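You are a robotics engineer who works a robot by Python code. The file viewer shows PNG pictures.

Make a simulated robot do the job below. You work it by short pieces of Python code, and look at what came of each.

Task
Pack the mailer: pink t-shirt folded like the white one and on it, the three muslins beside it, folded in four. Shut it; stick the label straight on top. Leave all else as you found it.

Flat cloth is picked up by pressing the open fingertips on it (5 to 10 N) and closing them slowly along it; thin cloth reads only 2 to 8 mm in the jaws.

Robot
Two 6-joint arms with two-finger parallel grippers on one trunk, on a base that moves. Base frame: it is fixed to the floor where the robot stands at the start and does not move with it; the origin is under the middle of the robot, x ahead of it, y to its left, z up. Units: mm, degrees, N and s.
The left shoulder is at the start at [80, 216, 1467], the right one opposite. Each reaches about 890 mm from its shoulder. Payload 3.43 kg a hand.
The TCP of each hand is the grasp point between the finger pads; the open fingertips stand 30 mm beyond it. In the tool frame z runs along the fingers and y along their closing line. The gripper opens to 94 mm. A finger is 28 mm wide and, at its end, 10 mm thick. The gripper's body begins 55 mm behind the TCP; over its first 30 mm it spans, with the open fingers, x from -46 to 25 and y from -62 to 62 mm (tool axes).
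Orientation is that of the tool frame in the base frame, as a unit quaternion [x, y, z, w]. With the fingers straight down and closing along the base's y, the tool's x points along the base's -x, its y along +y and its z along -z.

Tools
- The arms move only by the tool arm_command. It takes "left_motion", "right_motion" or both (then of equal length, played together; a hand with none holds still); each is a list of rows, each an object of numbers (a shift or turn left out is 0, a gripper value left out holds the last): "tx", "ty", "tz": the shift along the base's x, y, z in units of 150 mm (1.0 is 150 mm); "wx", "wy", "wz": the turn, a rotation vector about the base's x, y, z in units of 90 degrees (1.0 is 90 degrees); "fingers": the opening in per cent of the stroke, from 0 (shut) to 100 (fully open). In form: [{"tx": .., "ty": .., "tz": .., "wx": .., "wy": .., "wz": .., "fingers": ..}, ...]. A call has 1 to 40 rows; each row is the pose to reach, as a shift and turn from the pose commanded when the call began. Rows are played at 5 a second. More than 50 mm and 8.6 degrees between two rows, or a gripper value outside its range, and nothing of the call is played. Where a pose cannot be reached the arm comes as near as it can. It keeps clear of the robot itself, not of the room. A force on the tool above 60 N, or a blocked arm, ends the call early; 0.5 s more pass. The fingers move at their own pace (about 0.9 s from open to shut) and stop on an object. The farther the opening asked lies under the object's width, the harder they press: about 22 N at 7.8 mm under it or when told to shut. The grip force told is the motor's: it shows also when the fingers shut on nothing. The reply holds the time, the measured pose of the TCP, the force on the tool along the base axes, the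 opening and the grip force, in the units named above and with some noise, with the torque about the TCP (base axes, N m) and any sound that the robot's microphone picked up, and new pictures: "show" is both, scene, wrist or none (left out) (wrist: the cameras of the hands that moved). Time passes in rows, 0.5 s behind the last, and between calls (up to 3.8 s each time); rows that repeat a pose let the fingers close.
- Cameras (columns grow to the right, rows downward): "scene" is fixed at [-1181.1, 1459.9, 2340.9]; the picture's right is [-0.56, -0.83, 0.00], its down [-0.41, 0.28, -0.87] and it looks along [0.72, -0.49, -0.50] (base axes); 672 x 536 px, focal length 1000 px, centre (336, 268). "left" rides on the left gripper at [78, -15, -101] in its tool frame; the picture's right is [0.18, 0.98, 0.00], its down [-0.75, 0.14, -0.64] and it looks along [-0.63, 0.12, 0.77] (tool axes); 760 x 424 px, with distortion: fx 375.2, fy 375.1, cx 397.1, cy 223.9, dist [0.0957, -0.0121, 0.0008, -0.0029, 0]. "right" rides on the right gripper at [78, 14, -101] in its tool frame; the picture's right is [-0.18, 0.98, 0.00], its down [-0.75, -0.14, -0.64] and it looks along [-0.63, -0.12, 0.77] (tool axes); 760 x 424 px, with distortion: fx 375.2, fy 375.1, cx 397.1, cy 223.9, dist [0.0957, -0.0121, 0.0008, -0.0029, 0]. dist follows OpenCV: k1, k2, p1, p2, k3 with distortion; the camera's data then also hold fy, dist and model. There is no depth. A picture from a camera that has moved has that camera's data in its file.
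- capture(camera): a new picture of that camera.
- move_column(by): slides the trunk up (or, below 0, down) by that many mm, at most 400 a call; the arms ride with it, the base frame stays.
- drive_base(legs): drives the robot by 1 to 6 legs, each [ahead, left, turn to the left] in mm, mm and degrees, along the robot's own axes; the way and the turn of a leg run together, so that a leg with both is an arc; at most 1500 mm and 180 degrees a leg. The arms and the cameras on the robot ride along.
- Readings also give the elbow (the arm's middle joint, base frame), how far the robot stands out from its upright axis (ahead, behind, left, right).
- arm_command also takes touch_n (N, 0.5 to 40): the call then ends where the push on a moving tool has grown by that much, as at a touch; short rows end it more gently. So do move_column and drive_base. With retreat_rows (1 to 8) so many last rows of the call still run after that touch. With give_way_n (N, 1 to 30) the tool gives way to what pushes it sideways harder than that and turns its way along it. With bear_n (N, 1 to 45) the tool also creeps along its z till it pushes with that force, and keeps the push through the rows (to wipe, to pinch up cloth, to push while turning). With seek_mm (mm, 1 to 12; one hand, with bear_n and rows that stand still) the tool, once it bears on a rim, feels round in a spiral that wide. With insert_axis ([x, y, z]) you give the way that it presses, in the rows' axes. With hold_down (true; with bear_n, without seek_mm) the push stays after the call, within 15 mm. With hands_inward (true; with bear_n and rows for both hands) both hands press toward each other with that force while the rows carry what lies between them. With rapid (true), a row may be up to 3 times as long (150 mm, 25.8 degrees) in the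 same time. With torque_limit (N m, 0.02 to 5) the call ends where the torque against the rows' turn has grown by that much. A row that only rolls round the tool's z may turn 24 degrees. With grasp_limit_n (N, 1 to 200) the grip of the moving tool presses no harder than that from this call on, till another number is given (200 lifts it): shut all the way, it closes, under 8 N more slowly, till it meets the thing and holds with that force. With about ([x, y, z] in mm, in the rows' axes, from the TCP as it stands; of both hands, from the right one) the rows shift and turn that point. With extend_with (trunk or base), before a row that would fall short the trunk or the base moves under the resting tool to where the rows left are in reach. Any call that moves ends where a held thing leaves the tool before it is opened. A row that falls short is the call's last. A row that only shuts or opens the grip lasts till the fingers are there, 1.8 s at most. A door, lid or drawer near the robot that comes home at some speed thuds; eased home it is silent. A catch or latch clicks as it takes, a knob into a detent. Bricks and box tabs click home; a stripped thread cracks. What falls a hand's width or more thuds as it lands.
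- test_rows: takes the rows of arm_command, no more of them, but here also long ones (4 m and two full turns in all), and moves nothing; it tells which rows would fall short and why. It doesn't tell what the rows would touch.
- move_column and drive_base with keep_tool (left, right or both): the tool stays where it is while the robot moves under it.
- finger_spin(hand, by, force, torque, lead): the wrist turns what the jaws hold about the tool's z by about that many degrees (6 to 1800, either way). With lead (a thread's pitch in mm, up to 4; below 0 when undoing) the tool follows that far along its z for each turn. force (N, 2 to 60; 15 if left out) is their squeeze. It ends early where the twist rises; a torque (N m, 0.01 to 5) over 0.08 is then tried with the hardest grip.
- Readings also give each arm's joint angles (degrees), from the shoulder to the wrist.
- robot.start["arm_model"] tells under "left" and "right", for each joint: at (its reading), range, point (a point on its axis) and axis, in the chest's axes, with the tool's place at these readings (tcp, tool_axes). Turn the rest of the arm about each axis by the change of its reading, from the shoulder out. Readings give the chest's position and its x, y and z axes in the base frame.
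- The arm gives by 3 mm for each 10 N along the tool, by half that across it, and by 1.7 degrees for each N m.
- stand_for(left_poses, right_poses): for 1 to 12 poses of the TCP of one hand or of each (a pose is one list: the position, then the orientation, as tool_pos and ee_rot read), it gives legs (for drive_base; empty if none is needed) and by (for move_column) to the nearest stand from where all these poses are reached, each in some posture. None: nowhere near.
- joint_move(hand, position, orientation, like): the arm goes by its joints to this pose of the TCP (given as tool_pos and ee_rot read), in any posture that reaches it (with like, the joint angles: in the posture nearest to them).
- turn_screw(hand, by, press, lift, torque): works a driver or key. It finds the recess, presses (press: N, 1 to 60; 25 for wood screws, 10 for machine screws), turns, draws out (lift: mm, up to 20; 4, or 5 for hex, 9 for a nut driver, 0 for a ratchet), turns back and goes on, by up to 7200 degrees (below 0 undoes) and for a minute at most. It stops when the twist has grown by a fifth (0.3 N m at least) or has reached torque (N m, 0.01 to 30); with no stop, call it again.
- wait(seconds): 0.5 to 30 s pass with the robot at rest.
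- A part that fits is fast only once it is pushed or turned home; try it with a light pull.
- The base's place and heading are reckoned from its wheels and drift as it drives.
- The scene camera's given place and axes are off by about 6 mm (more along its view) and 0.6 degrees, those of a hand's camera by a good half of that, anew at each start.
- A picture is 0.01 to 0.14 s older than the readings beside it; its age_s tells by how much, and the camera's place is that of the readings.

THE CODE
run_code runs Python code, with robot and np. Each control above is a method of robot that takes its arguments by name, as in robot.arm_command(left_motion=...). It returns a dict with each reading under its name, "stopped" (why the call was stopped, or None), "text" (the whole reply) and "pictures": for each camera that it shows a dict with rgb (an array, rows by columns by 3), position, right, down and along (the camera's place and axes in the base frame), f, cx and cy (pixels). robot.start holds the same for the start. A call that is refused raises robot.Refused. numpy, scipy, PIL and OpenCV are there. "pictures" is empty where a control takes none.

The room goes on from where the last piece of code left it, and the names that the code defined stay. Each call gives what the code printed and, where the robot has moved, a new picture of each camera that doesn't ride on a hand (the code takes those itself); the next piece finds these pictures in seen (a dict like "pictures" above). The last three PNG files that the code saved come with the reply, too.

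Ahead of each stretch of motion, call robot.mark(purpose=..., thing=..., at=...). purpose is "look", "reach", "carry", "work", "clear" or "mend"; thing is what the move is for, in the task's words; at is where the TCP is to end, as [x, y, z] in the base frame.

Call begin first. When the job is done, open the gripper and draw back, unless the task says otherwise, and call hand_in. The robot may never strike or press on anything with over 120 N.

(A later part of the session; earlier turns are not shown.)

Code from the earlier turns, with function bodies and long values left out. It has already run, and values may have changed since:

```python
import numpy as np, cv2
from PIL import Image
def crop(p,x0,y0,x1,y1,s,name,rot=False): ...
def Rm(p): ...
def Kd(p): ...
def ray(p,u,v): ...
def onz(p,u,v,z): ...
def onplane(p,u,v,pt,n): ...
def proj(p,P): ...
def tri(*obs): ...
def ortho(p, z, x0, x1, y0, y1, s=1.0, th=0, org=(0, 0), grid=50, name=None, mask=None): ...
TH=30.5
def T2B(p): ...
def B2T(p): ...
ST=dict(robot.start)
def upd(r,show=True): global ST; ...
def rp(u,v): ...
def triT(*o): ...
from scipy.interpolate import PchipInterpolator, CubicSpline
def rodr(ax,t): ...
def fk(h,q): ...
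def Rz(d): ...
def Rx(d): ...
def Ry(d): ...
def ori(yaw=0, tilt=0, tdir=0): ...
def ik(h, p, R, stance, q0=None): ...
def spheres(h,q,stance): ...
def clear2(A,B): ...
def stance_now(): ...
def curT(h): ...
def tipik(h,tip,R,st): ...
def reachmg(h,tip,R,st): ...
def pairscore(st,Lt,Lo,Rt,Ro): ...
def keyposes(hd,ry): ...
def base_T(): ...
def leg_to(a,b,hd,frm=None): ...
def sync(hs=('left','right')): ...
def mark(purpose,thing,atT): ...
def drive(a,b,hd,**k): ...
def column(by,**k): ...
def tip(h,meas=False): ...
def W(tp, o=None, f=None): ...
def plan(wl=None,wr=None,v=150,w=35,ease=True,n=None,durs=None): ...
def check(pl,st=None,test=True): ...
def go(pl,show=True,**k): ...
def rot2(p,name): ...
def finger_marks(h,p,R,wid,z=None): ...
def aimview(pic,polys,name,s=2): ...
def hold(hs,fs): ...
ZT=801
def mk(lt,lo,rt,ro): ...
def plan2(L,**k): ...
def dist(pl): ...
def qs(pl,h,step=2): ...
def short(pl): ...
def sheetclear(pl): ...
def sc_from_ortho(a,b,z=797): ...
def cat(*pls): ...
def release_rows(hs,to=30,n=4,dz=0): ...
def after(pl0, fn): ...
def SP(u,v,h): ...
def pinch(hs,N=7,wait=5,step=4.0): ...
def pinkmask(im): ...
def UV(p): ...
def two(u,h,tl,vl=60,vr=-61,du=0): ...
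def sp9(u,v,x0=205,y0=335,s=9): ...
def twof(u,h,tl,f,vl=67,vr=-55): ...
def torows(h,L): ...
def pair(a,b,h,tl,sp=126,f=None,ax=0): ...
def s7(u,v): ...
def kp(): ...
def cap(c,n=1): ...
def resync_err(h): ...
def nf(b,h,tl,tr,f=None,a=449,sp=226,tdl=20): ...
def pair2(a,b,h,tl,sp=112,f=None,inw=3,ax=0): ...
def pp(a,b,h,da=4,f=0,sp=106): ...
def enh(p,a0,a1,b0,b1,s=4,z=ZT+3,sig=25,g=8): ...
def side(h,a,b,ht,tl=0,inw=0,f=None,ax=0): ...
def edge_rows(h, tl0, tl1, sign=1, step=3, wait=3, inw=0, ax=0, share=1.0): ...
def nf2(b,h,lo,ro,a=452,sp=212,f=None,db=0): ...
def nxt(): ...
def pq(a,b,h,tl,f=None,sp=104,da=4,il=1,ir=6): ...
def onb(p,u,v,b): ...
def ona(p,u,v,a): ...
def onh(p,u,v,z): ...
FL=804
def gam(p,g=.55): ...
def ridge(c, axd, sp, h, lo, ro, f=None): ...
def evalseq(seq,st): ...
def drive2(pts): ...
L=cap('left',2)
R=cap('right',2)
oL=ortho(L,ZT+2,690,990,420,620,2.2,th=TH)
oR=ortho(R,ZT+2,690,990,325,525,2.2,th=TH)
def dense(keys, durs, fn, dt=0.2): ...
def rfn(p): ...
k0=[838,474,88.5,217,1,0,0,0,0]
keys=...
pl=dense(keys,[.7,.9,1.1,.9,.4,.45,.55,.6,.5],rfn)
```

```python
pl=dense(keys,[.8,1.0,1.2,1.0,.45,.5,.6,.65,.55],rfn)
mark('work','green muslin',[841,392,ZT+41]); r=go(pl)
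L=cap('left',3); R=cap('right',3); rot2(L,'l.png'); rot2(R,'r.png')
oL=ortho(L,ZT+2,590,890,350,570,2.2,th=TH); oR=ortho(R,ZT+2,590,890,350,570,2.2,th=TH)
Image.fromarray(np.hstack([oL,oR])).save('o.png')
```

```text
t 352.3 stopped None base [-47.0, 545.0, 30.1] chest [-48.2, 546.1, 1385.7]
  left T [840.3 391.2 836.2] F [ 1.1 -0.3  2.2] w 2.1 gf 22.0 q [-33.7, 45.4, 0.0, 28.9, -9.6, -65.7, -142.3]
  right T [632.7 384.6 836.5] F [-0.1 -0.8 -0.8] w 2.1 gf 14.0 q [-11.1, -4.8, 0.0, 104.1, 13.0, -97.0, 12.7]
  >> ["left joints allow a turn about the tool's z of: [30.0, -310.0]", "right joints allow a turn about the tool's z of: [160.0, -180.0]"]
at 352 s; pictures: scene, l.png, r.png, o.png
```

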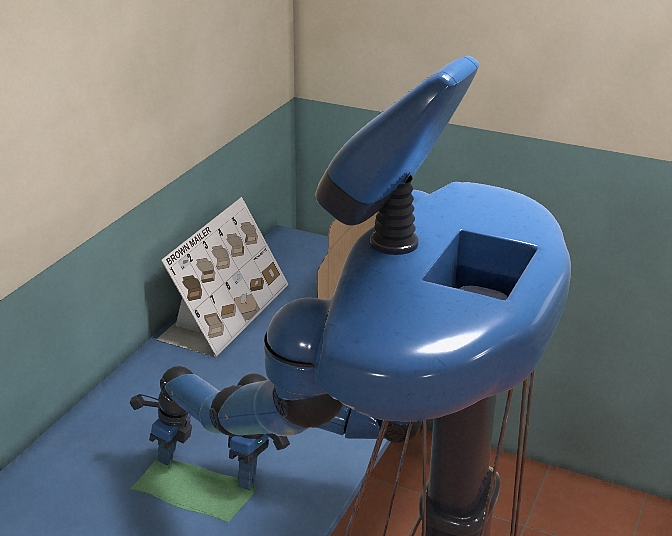

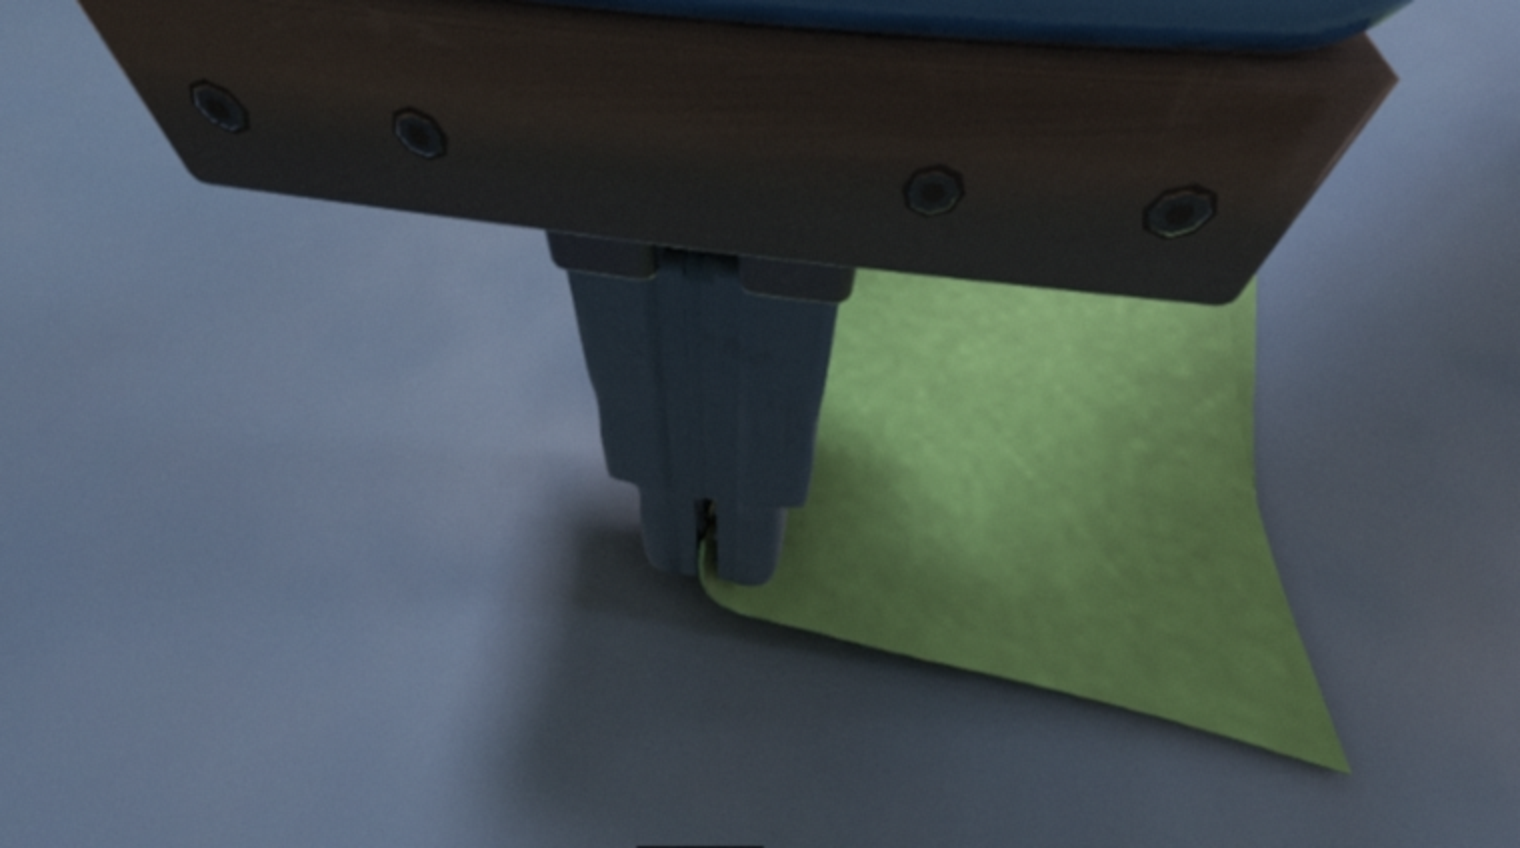

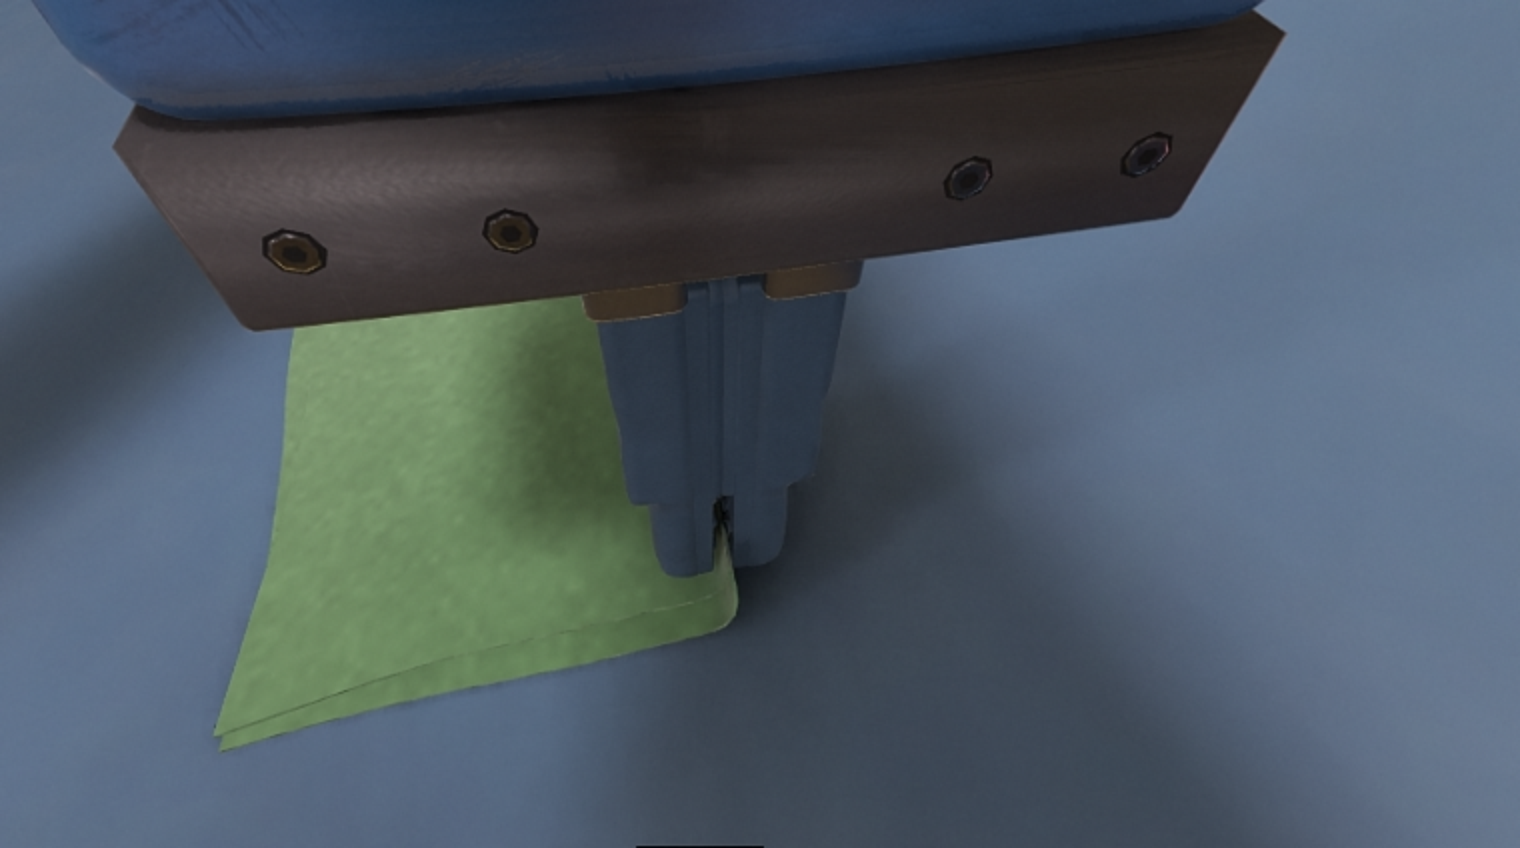

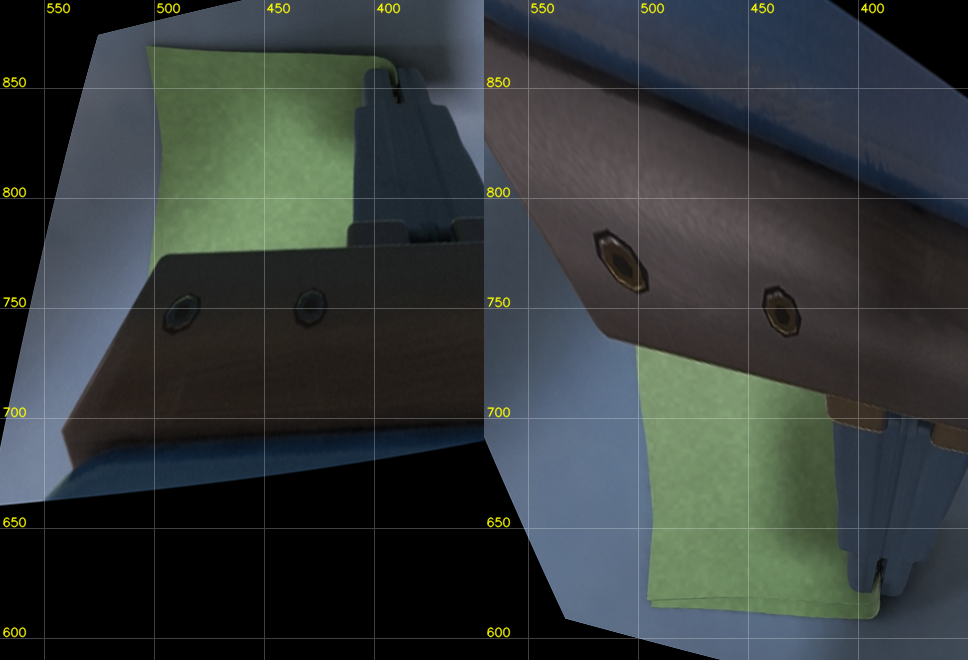

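```python
rel=plan2([rfn([740,391,0,214,12,12,2,0,13,12]),rfn([740,388,0,214,13,12,2,0,13,22]),rfn([740,372,0,214,14,13,2,0,13,24])],durs=[.5,.4,.45],ease=False)
def nxt():
    return plan2([(W([844,368,ZT+42],(-178,13,10),30),W([633,358,ZT+42],(0,14,85),30)),
                  (W([818,470,ZT+72],(-140,8,0),50),W([655,342,ZT+72],(35,10,60),50)),
                  (W([762,522,ZT+66],(-100,3,0),72),W([718,356,ZT+66],(78,4,20),72)),
                  (side('left',741,496,50,0,0,80),side('right',741,380,50,0,3,80))],v=170,w=38)
p2=after(rel,nxt); check(cat(rel,p2))
mark('clear','green muslin',[841,372,ZT+44]); r=go(rel,show=False)
mark('reach','green muslin',[741,494,ZT+32]); r=go(p2)
L=cap('left',4); R=cap('right',4)
oL=ortho(L,ZT+2,590,890,340,540,2.4,th=TH); oR=ortho(R,ZT+2,590,890,340,540,2.4,th=TH)
Image.fromarray(np.hstack([oL,oR])).save('o.png'); rot2(L,'l.png'); rot2(R,'r.png')
```

```text
left N 23 min margin -1 at 6 max step 25.8 6.9
right N 23 min margin 8 at 15 max step 20.2 6.9
min arm clearance -999 at 6
every row is in reach
  >> ["left joints allow a turn about the tool's z of: [30.0, -310.0]", "right joints allow a turn about the tool's z of: [160.0, -180.0]"]
t 358.8 stopped None base [-46.9, 545.0, 30.1] chest [-48.4, 546.1, 1384.7]
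  left T [741.2 496.  876.4] F [-0.2  0.8 -0.1] w 78.4 gf 0.1 q [-26.2, 19.8, 0.0, 81.4, 0.1, -101.6, -63.1]
  right T [740.  377.8 875.8] F [-0.3 -1.5 -0.9] w 78.4 gf 0.1 q [-12.4, 13.4, 0.0, 90.5, 2.7, -103.6, -77.4]
  >> ["left joints allow a turn about the tool's z of: [100.0, -230.0]", "right joints allow a turn about the tool's z of: [250.0, -90.0]"]
at 359 s; pictures: scene, o.png, l.png, r.png
```

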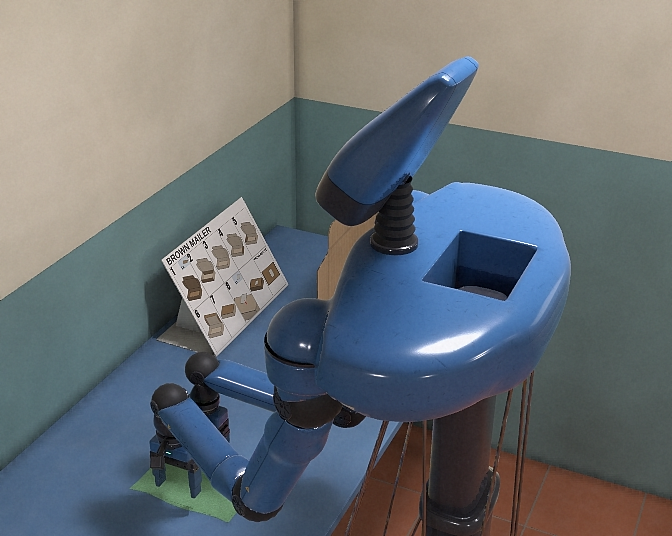

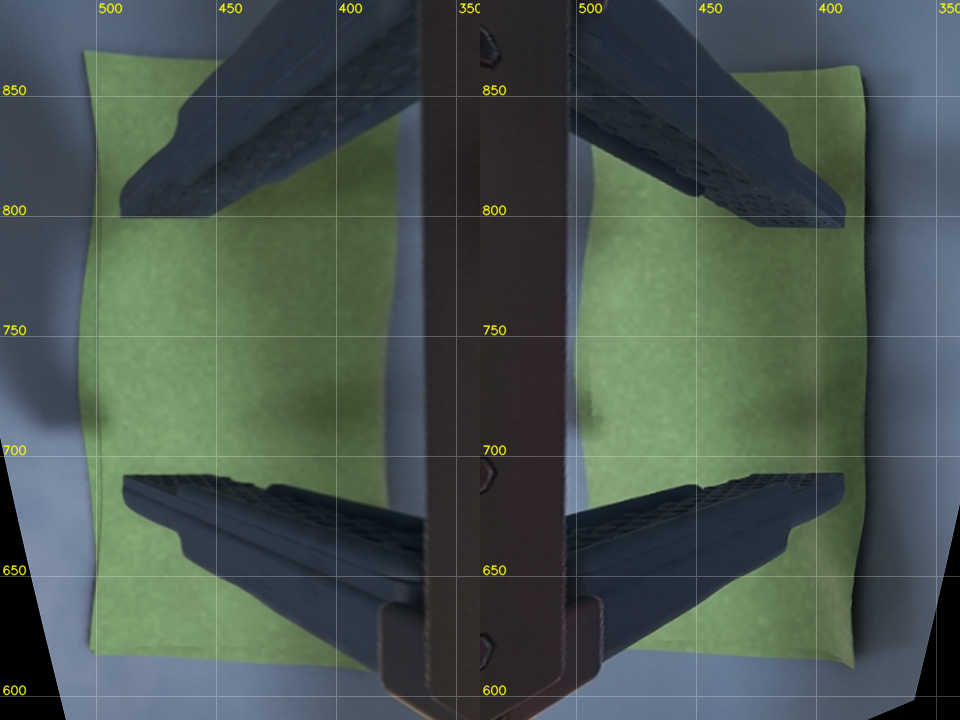

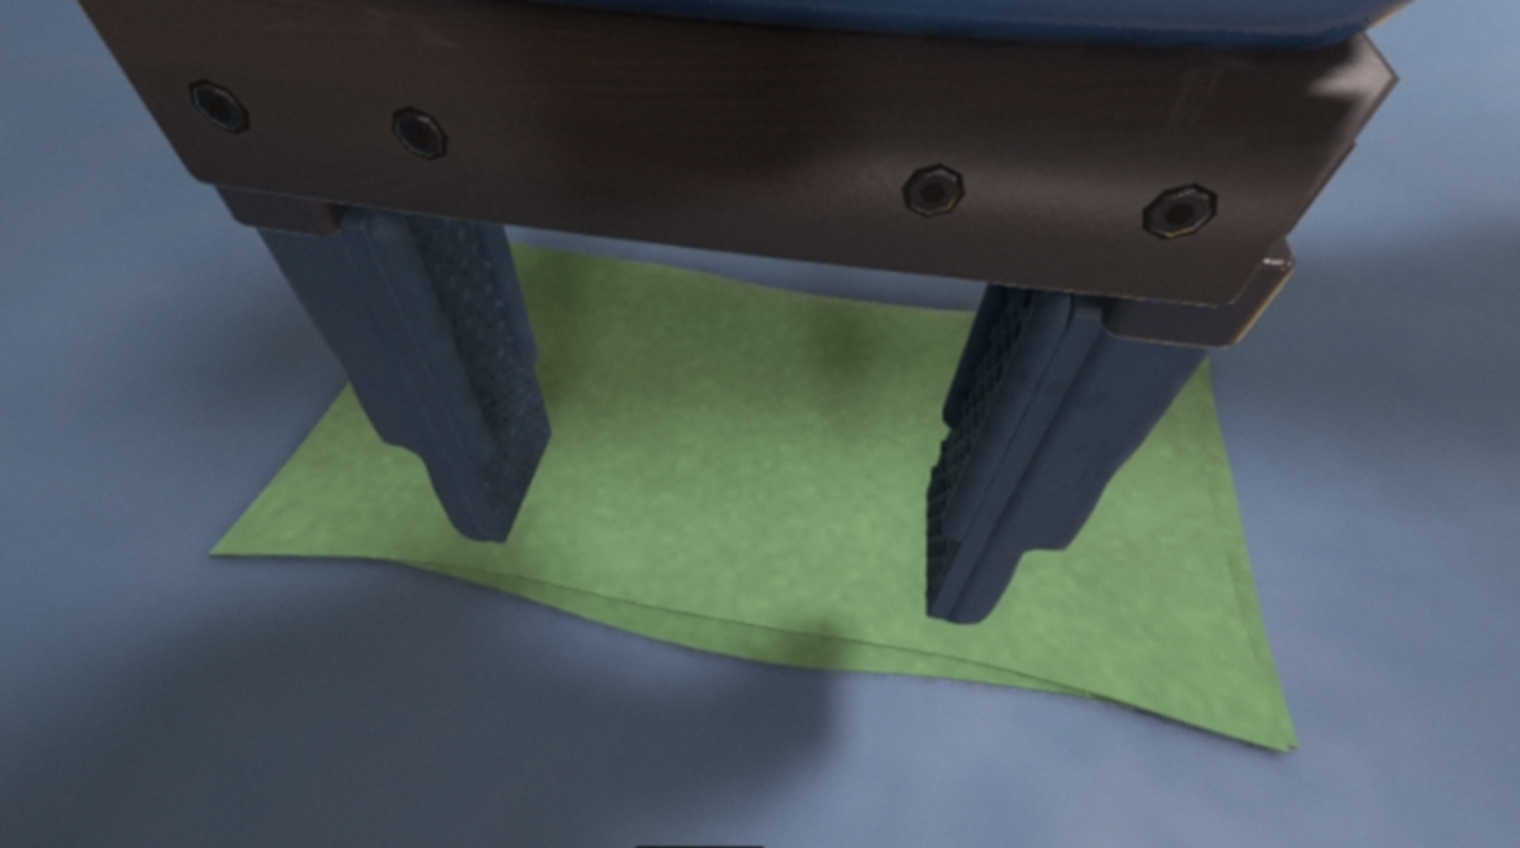

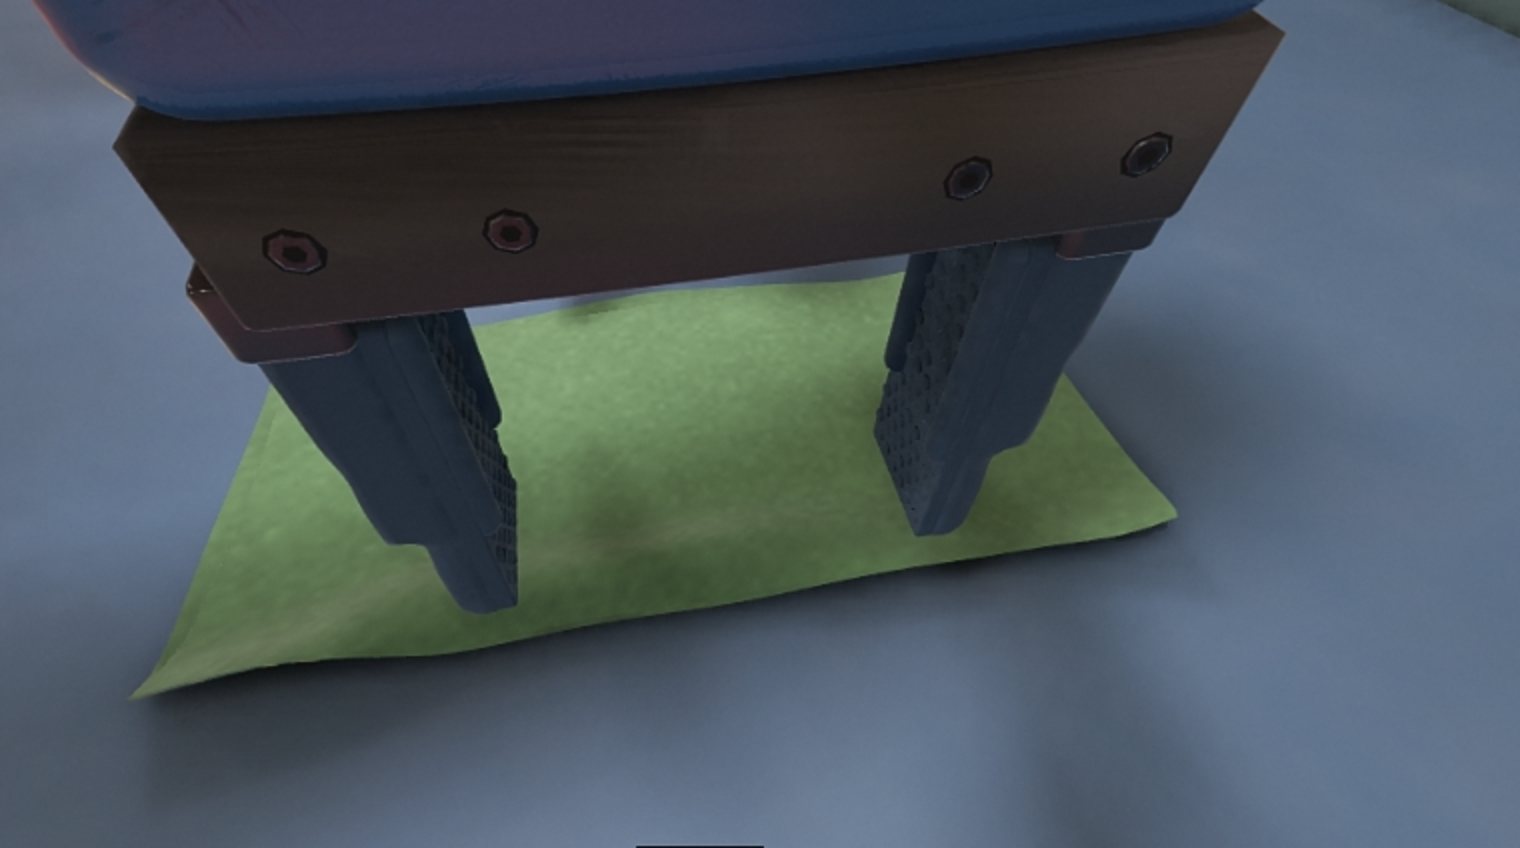

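```python
pl=plan2([(side('left',748,493,8,0,-0.3,80),side('right',743,392,9,0,8.5,80))],v=60); check(pl)
r=go(pl,show=False)
r=pinch(['left','right'],10,3,3)
L=cap('left',3); R=cap('right',3); rot2(L,'l.png'); rot2(R,'r.png')
oL=ortho(L,ZT+2,620,870,340,540,2.4,th=TH); oR=ortho(R,ZT+2,620,870,340,540,2.4,th=TH)
Image.fromarray(np.hstack([oL,oR])).save('o.png')
```

```text
left N 6 min margin 14 at 0 max step 9.3 0.1
right N 6 min margin 12 at 0 max step 9.3 1.2
min arm clearance 21 at 4
every row is in reach
  >> ["left joints allow a turn about the tool's z of: [110.0, -230.0]", "right joints allow a turn about the tool's z of: [150.0, -90.0]"]
t 372.9 stopped None base [-47.0, 545.0, 30.1] chest [-50.8, 544.9, 1384.7]
  left T [748.2 492.1 832.4] F [-0.1 -1.1  9.8] w 12.9 gf 19.6 q [-26.3, 21.4, 0.0, 70.9, 0.0, -92.6, -63.2]
  right T [742.  388.4 832.9] F [-1.5  0.8  8.3] w 4.5 gf 5.9 q [-11.1, 13.1, 0.0, 82.6, 8.0, -94.3, -78.8]
  >> ["left joints allow a turn about the tool's z of: [110.0, -230.0]", "right joints allow a turn about the tool's z of: [150.0, -90.0]"]
at 373 s; pictures: scene, l.png, r.png, o.png
```

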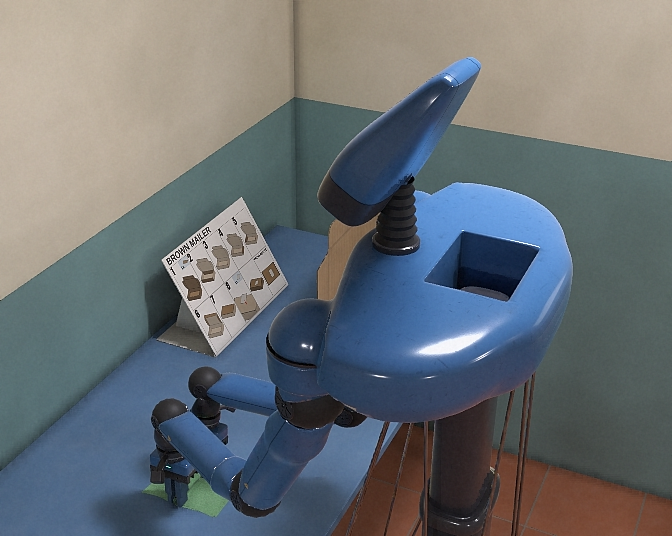

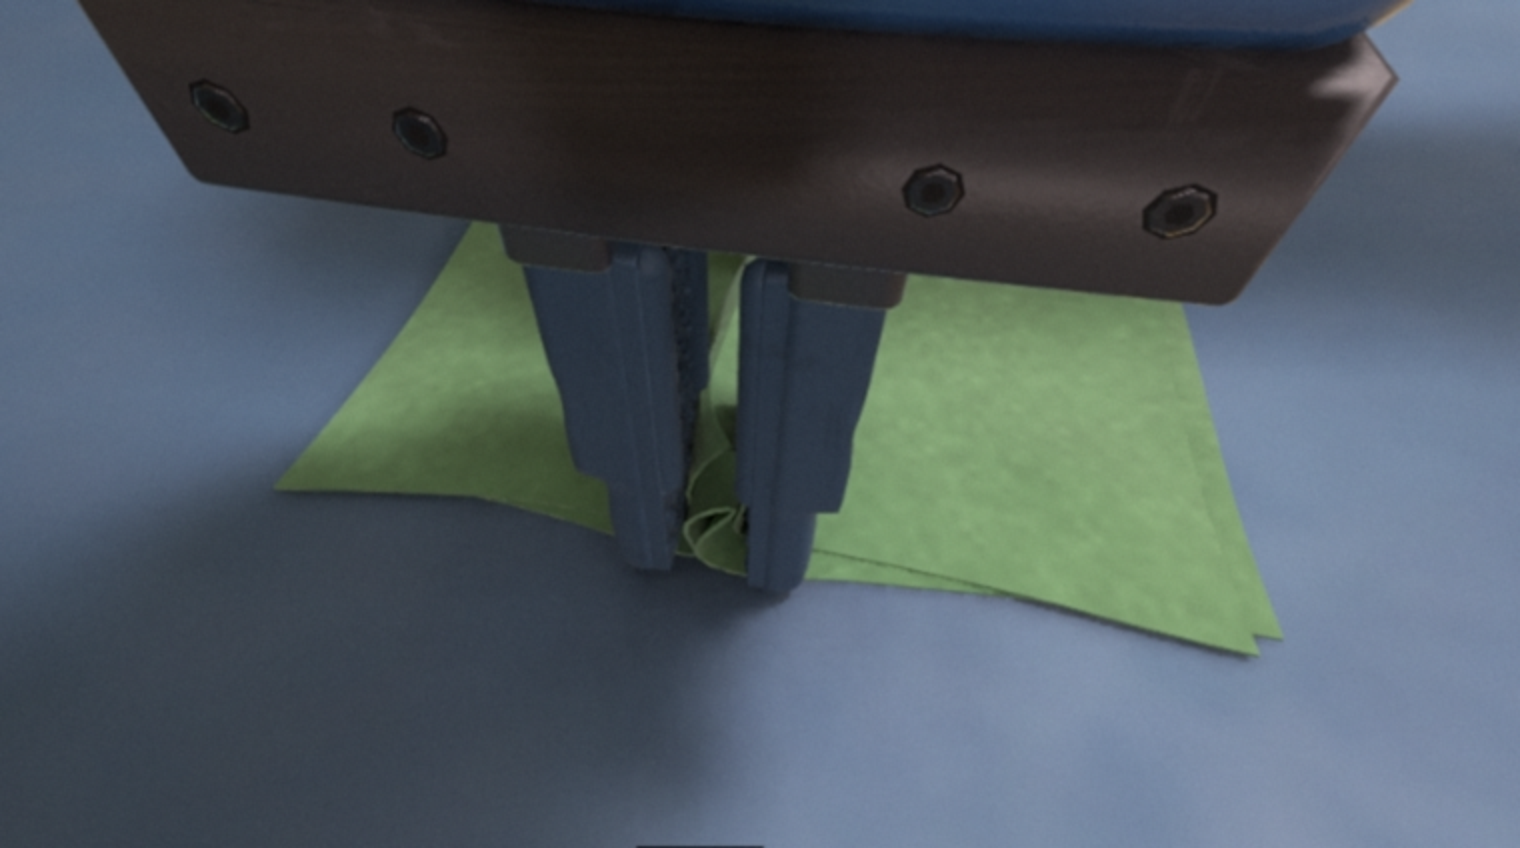

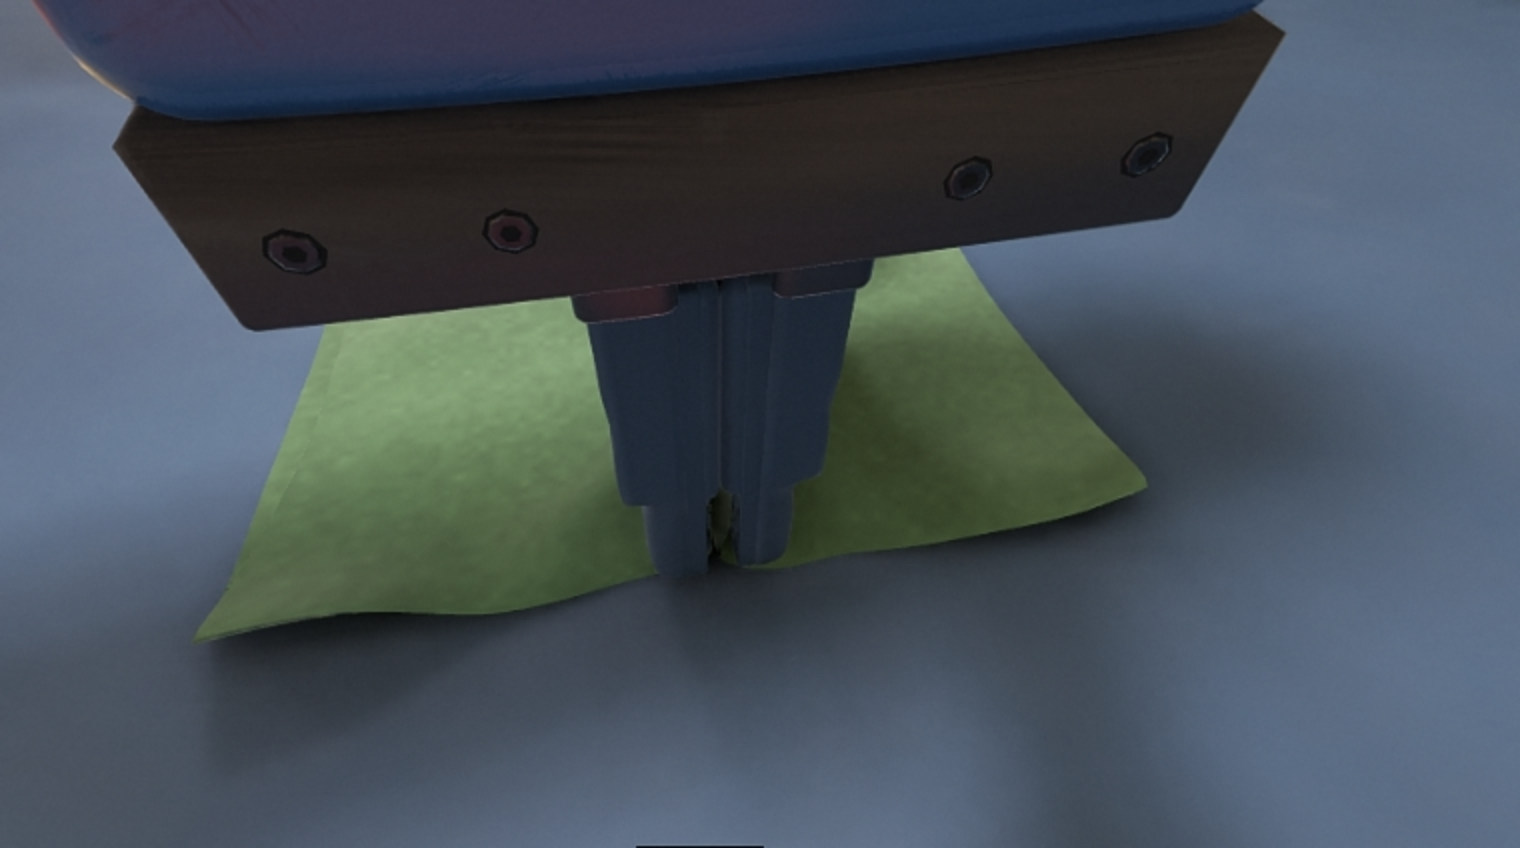

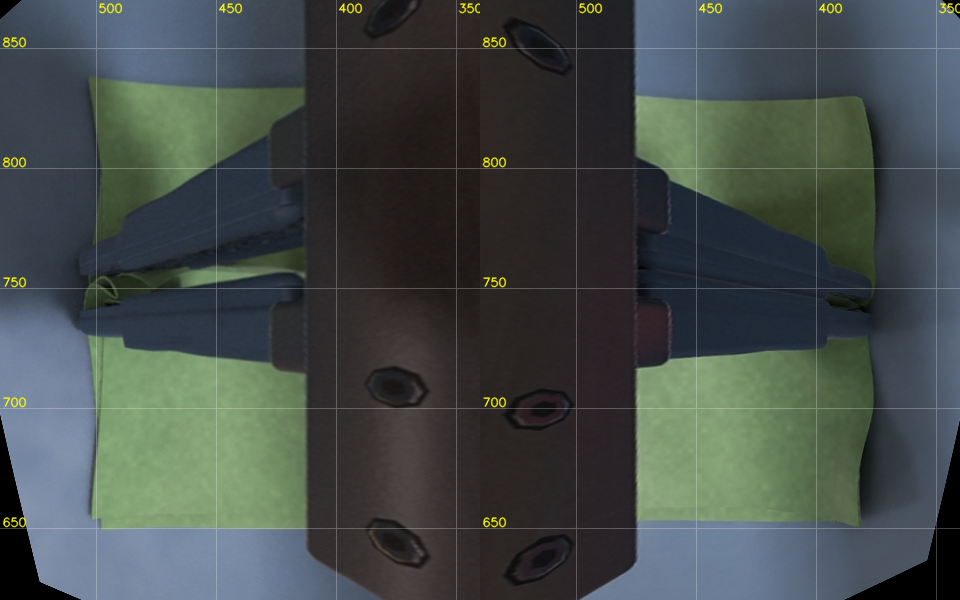

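```python
k=dict(sp=101,da=-4)
pl=plan2([pq(747,442,40,2,il=0.5,ir=8,sp=101,da=-5),pq(744,442,110,12,il=2,ir=6,**k),pq(752,442,184,24,il=3,ir=5,**k)],v=90,w=25); check(pl)
mark('work','green muslin',[740,492,ZT+211]); r=go(pl)
if min(ST['left_grip_width'],ST['right_grip_width'])>1.5 and not r['stopped']:
    mark('carry','green muslin',[578,-390,ZT+211])
    r=drive2([(80,130,0),(76,-400,0)])
L=cap('left',2); R=cap('right',2); rot2(gam(L,.75),'l.png'); rot2(gam(R,.75),'r.png')
```

```text
left N 12 min margin 11 at 9 max step 17.1 2.8
right N 12 min margin 11 at 7 max step 17.1 2.8
min arm clearance 20 at 0
every row is in reach
t 375.8 stopped None base [-47.0, 545.0, 30.1] chest [-48.5, 546.2, 1384.7]
  left T [ 739.5  494.6 1007.1] F [ 1.  -1.2  1.4] w 11.9 gf 17.0 q [-30.6, 12.9, 0.0, 112.8, -9.7, -103.3, -63.7]
  right T [ 736.5  388.2 1007.3] F [-0.3  1.2 -1. ] w 3.8 gf 3.9 q [-15.5, 6.7, 0.0, 121.0, -1.0, -103.5, -76.4]
  >> ["left joints allow a turn about the tool's z of: [100.0, -230.0]", "right joints allow a turn about the tool's z of: [150.0, -90.0]"]
t 382.6 stopped None base [266.8, -302.4, 29.8] chest [270.5, -302.4, 1384.7]
  left T [ 583.3 -397.8 1006.4] F [ 2.  -0.9  1.4] w 11.9 gf 17.7 q [-30.6, 12.8, 0.0, 112.8, -9.7, -103.2, -63.7]
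  right T [ 580.3 -504.1 1006.5] F [-0.8  1.  -0.6] w 3.8 gf 4.5 q [-15.6, 6.6, 0.0, 121.0, -1.0, -103.4, -76.3]
base T [  76.4 -396.    -0.7]
at 383 s; pictures: scene, l.png, r.png
```

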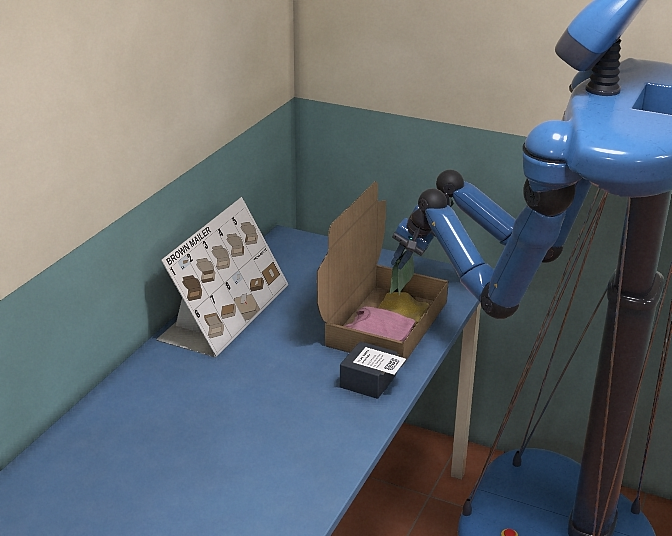

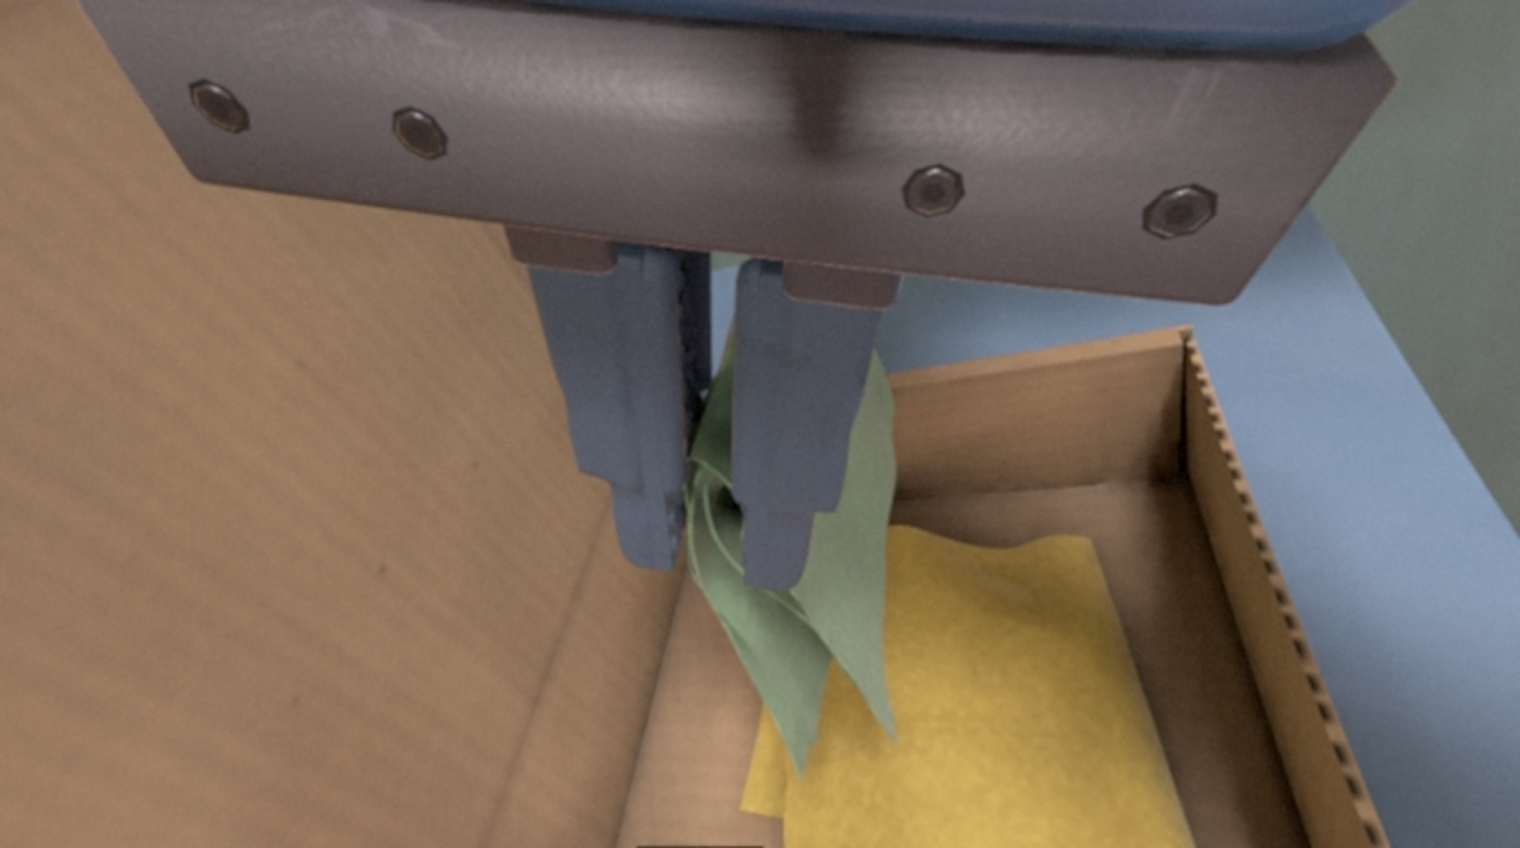

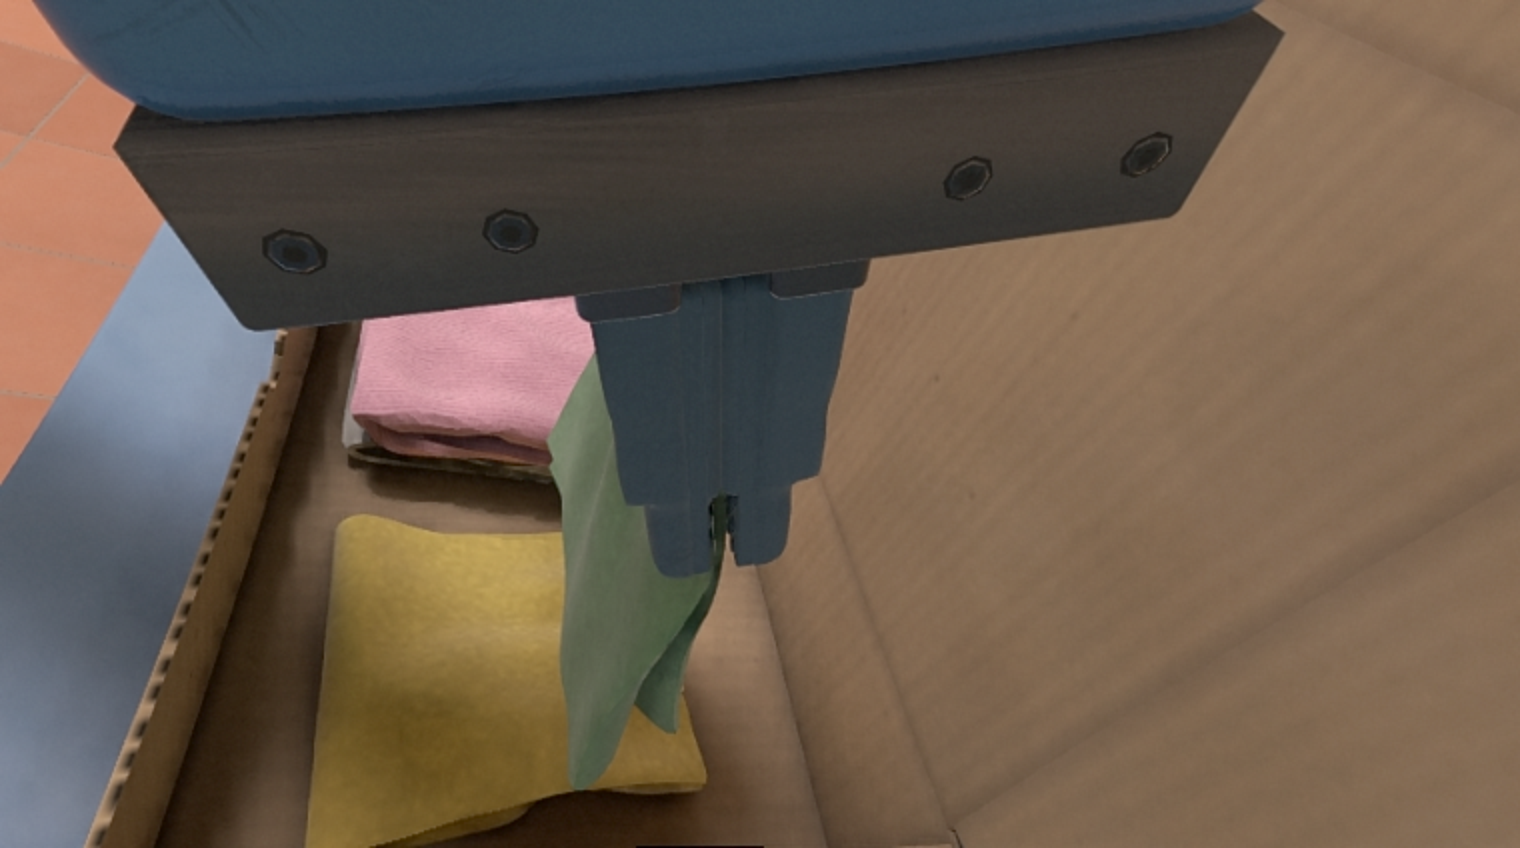

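```python
print('L fr top',onh(L,1188,340,868),'front top',onh(L,1382,845,868),'right foot',onh(L,1100,485,FL),onh(L,900,500,FL),'back foot',onh(L,680,590,FL),onh(L,620,845,FL),'yellow',onh(L,742,808,806),onh(L,1088,538,808))
print('R front top',onh(R,98,845,868),onh(R,282,340,868),'back foot',onh(R,760,570,FL),onh(R,830,845,FL),'white',onh(R,350,460,806),'yellow',onh(R,345,520,812),onh(R,703,790,806))
print(tip('left',True),[onb(L,u,v,-392) for u,v in((897,740),(801,776))])
print(tip('right',True),[onb(R,u,v,-512) for u,v in((582,790),(672,732))])
```

```text
L fr top [ 490.6 -542.9  868. ] front top [ 489.  -385.1  868. ] right foot [ 523.9 -531.3  804. ] [ 606.  -531.9  804. ] back foot [ 712.3 -489.4  804. ] [ 710.8 -381.6  804. ] yellow [ 661.5 -396.6  806. ] [ 531.6 -503.   808. ]
R front top [ 493. -515.  868.] [ 492.1 -347.   868. ] back foot [ 711.8 -389.9  804. ] [ 711.3 -511.9  804. ] white [ 519.2 -348.   806. ] yellow [ 522.4 -384.8  812. ] [ 661.2 -491.5  806. ]
[ 595.4 -399.3  979. ] [array([ 583.4, -392. ,  886.5]), array([ 620.4, -392. ,  855.9])]
[ 592.3 -501.4  979.1] [array([ 596.6, -512. ,  867.9]), array([ 610.9, -512. ,  901.9])]
at 383 s; pictures: none, as the robot has not moved
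```

```python
k=dict(sp=101,da=-2,il=3,ir=5); B=-441
A=[pq(632,-446,172,25,**k),pq(662,B,140,25,**k),pq(660,B,114,24,**k),pq(638,B,93,22,**k),pq(609,B,69,20,**k),pq(581,B,41,18,**k),pq(557,B,23,17,**k)]
pl=plan2(A,durs=[.55,.5,.35,.45,.5,.55,.6]); check(pl)
mark('carry','green muslin',[548,B+50,ZT+52]); r=go(pl)
L=cap('left',3); R=cap('right',3); rot2(gam(L,.65),'l.png'); rot2(gam(R,.65),'r.png')
```

```text
left N 20 min margin 12 at 0 max step 18.8 0.8
right N 20 min margin 12 at 0 max step 18.8 0.8
min arm clearance 21 at 2
every row is in reach
t 387.0 stopped None base [266.7, -302.3, 29.8] chest [269.7, -301.4, 1384.7]
  left T [ 548.3 -387.9  852.9] F [-0.1 -0.  -0.1] w 11.9 gf 17.8 q [-30.2, 4.0, 0.0, 96.8, -5.8, -84.6, -60.0]
  right T [ 546.4 -493.4  852.5] F [ 0.2  0.2 -0.4] w 3.8 gf 4.2 q [-17.9, -1.9, 0.0, 103.3, -0.6, -83.4, -73.2]
  >> ["left joints allow a turn about the tool's z of: [110.0, -230.0]", "right joints allow a turn about the tool's z of: [150.0, -90.0]"]
at 387 s; pictures: scene, l.png, r.png
```

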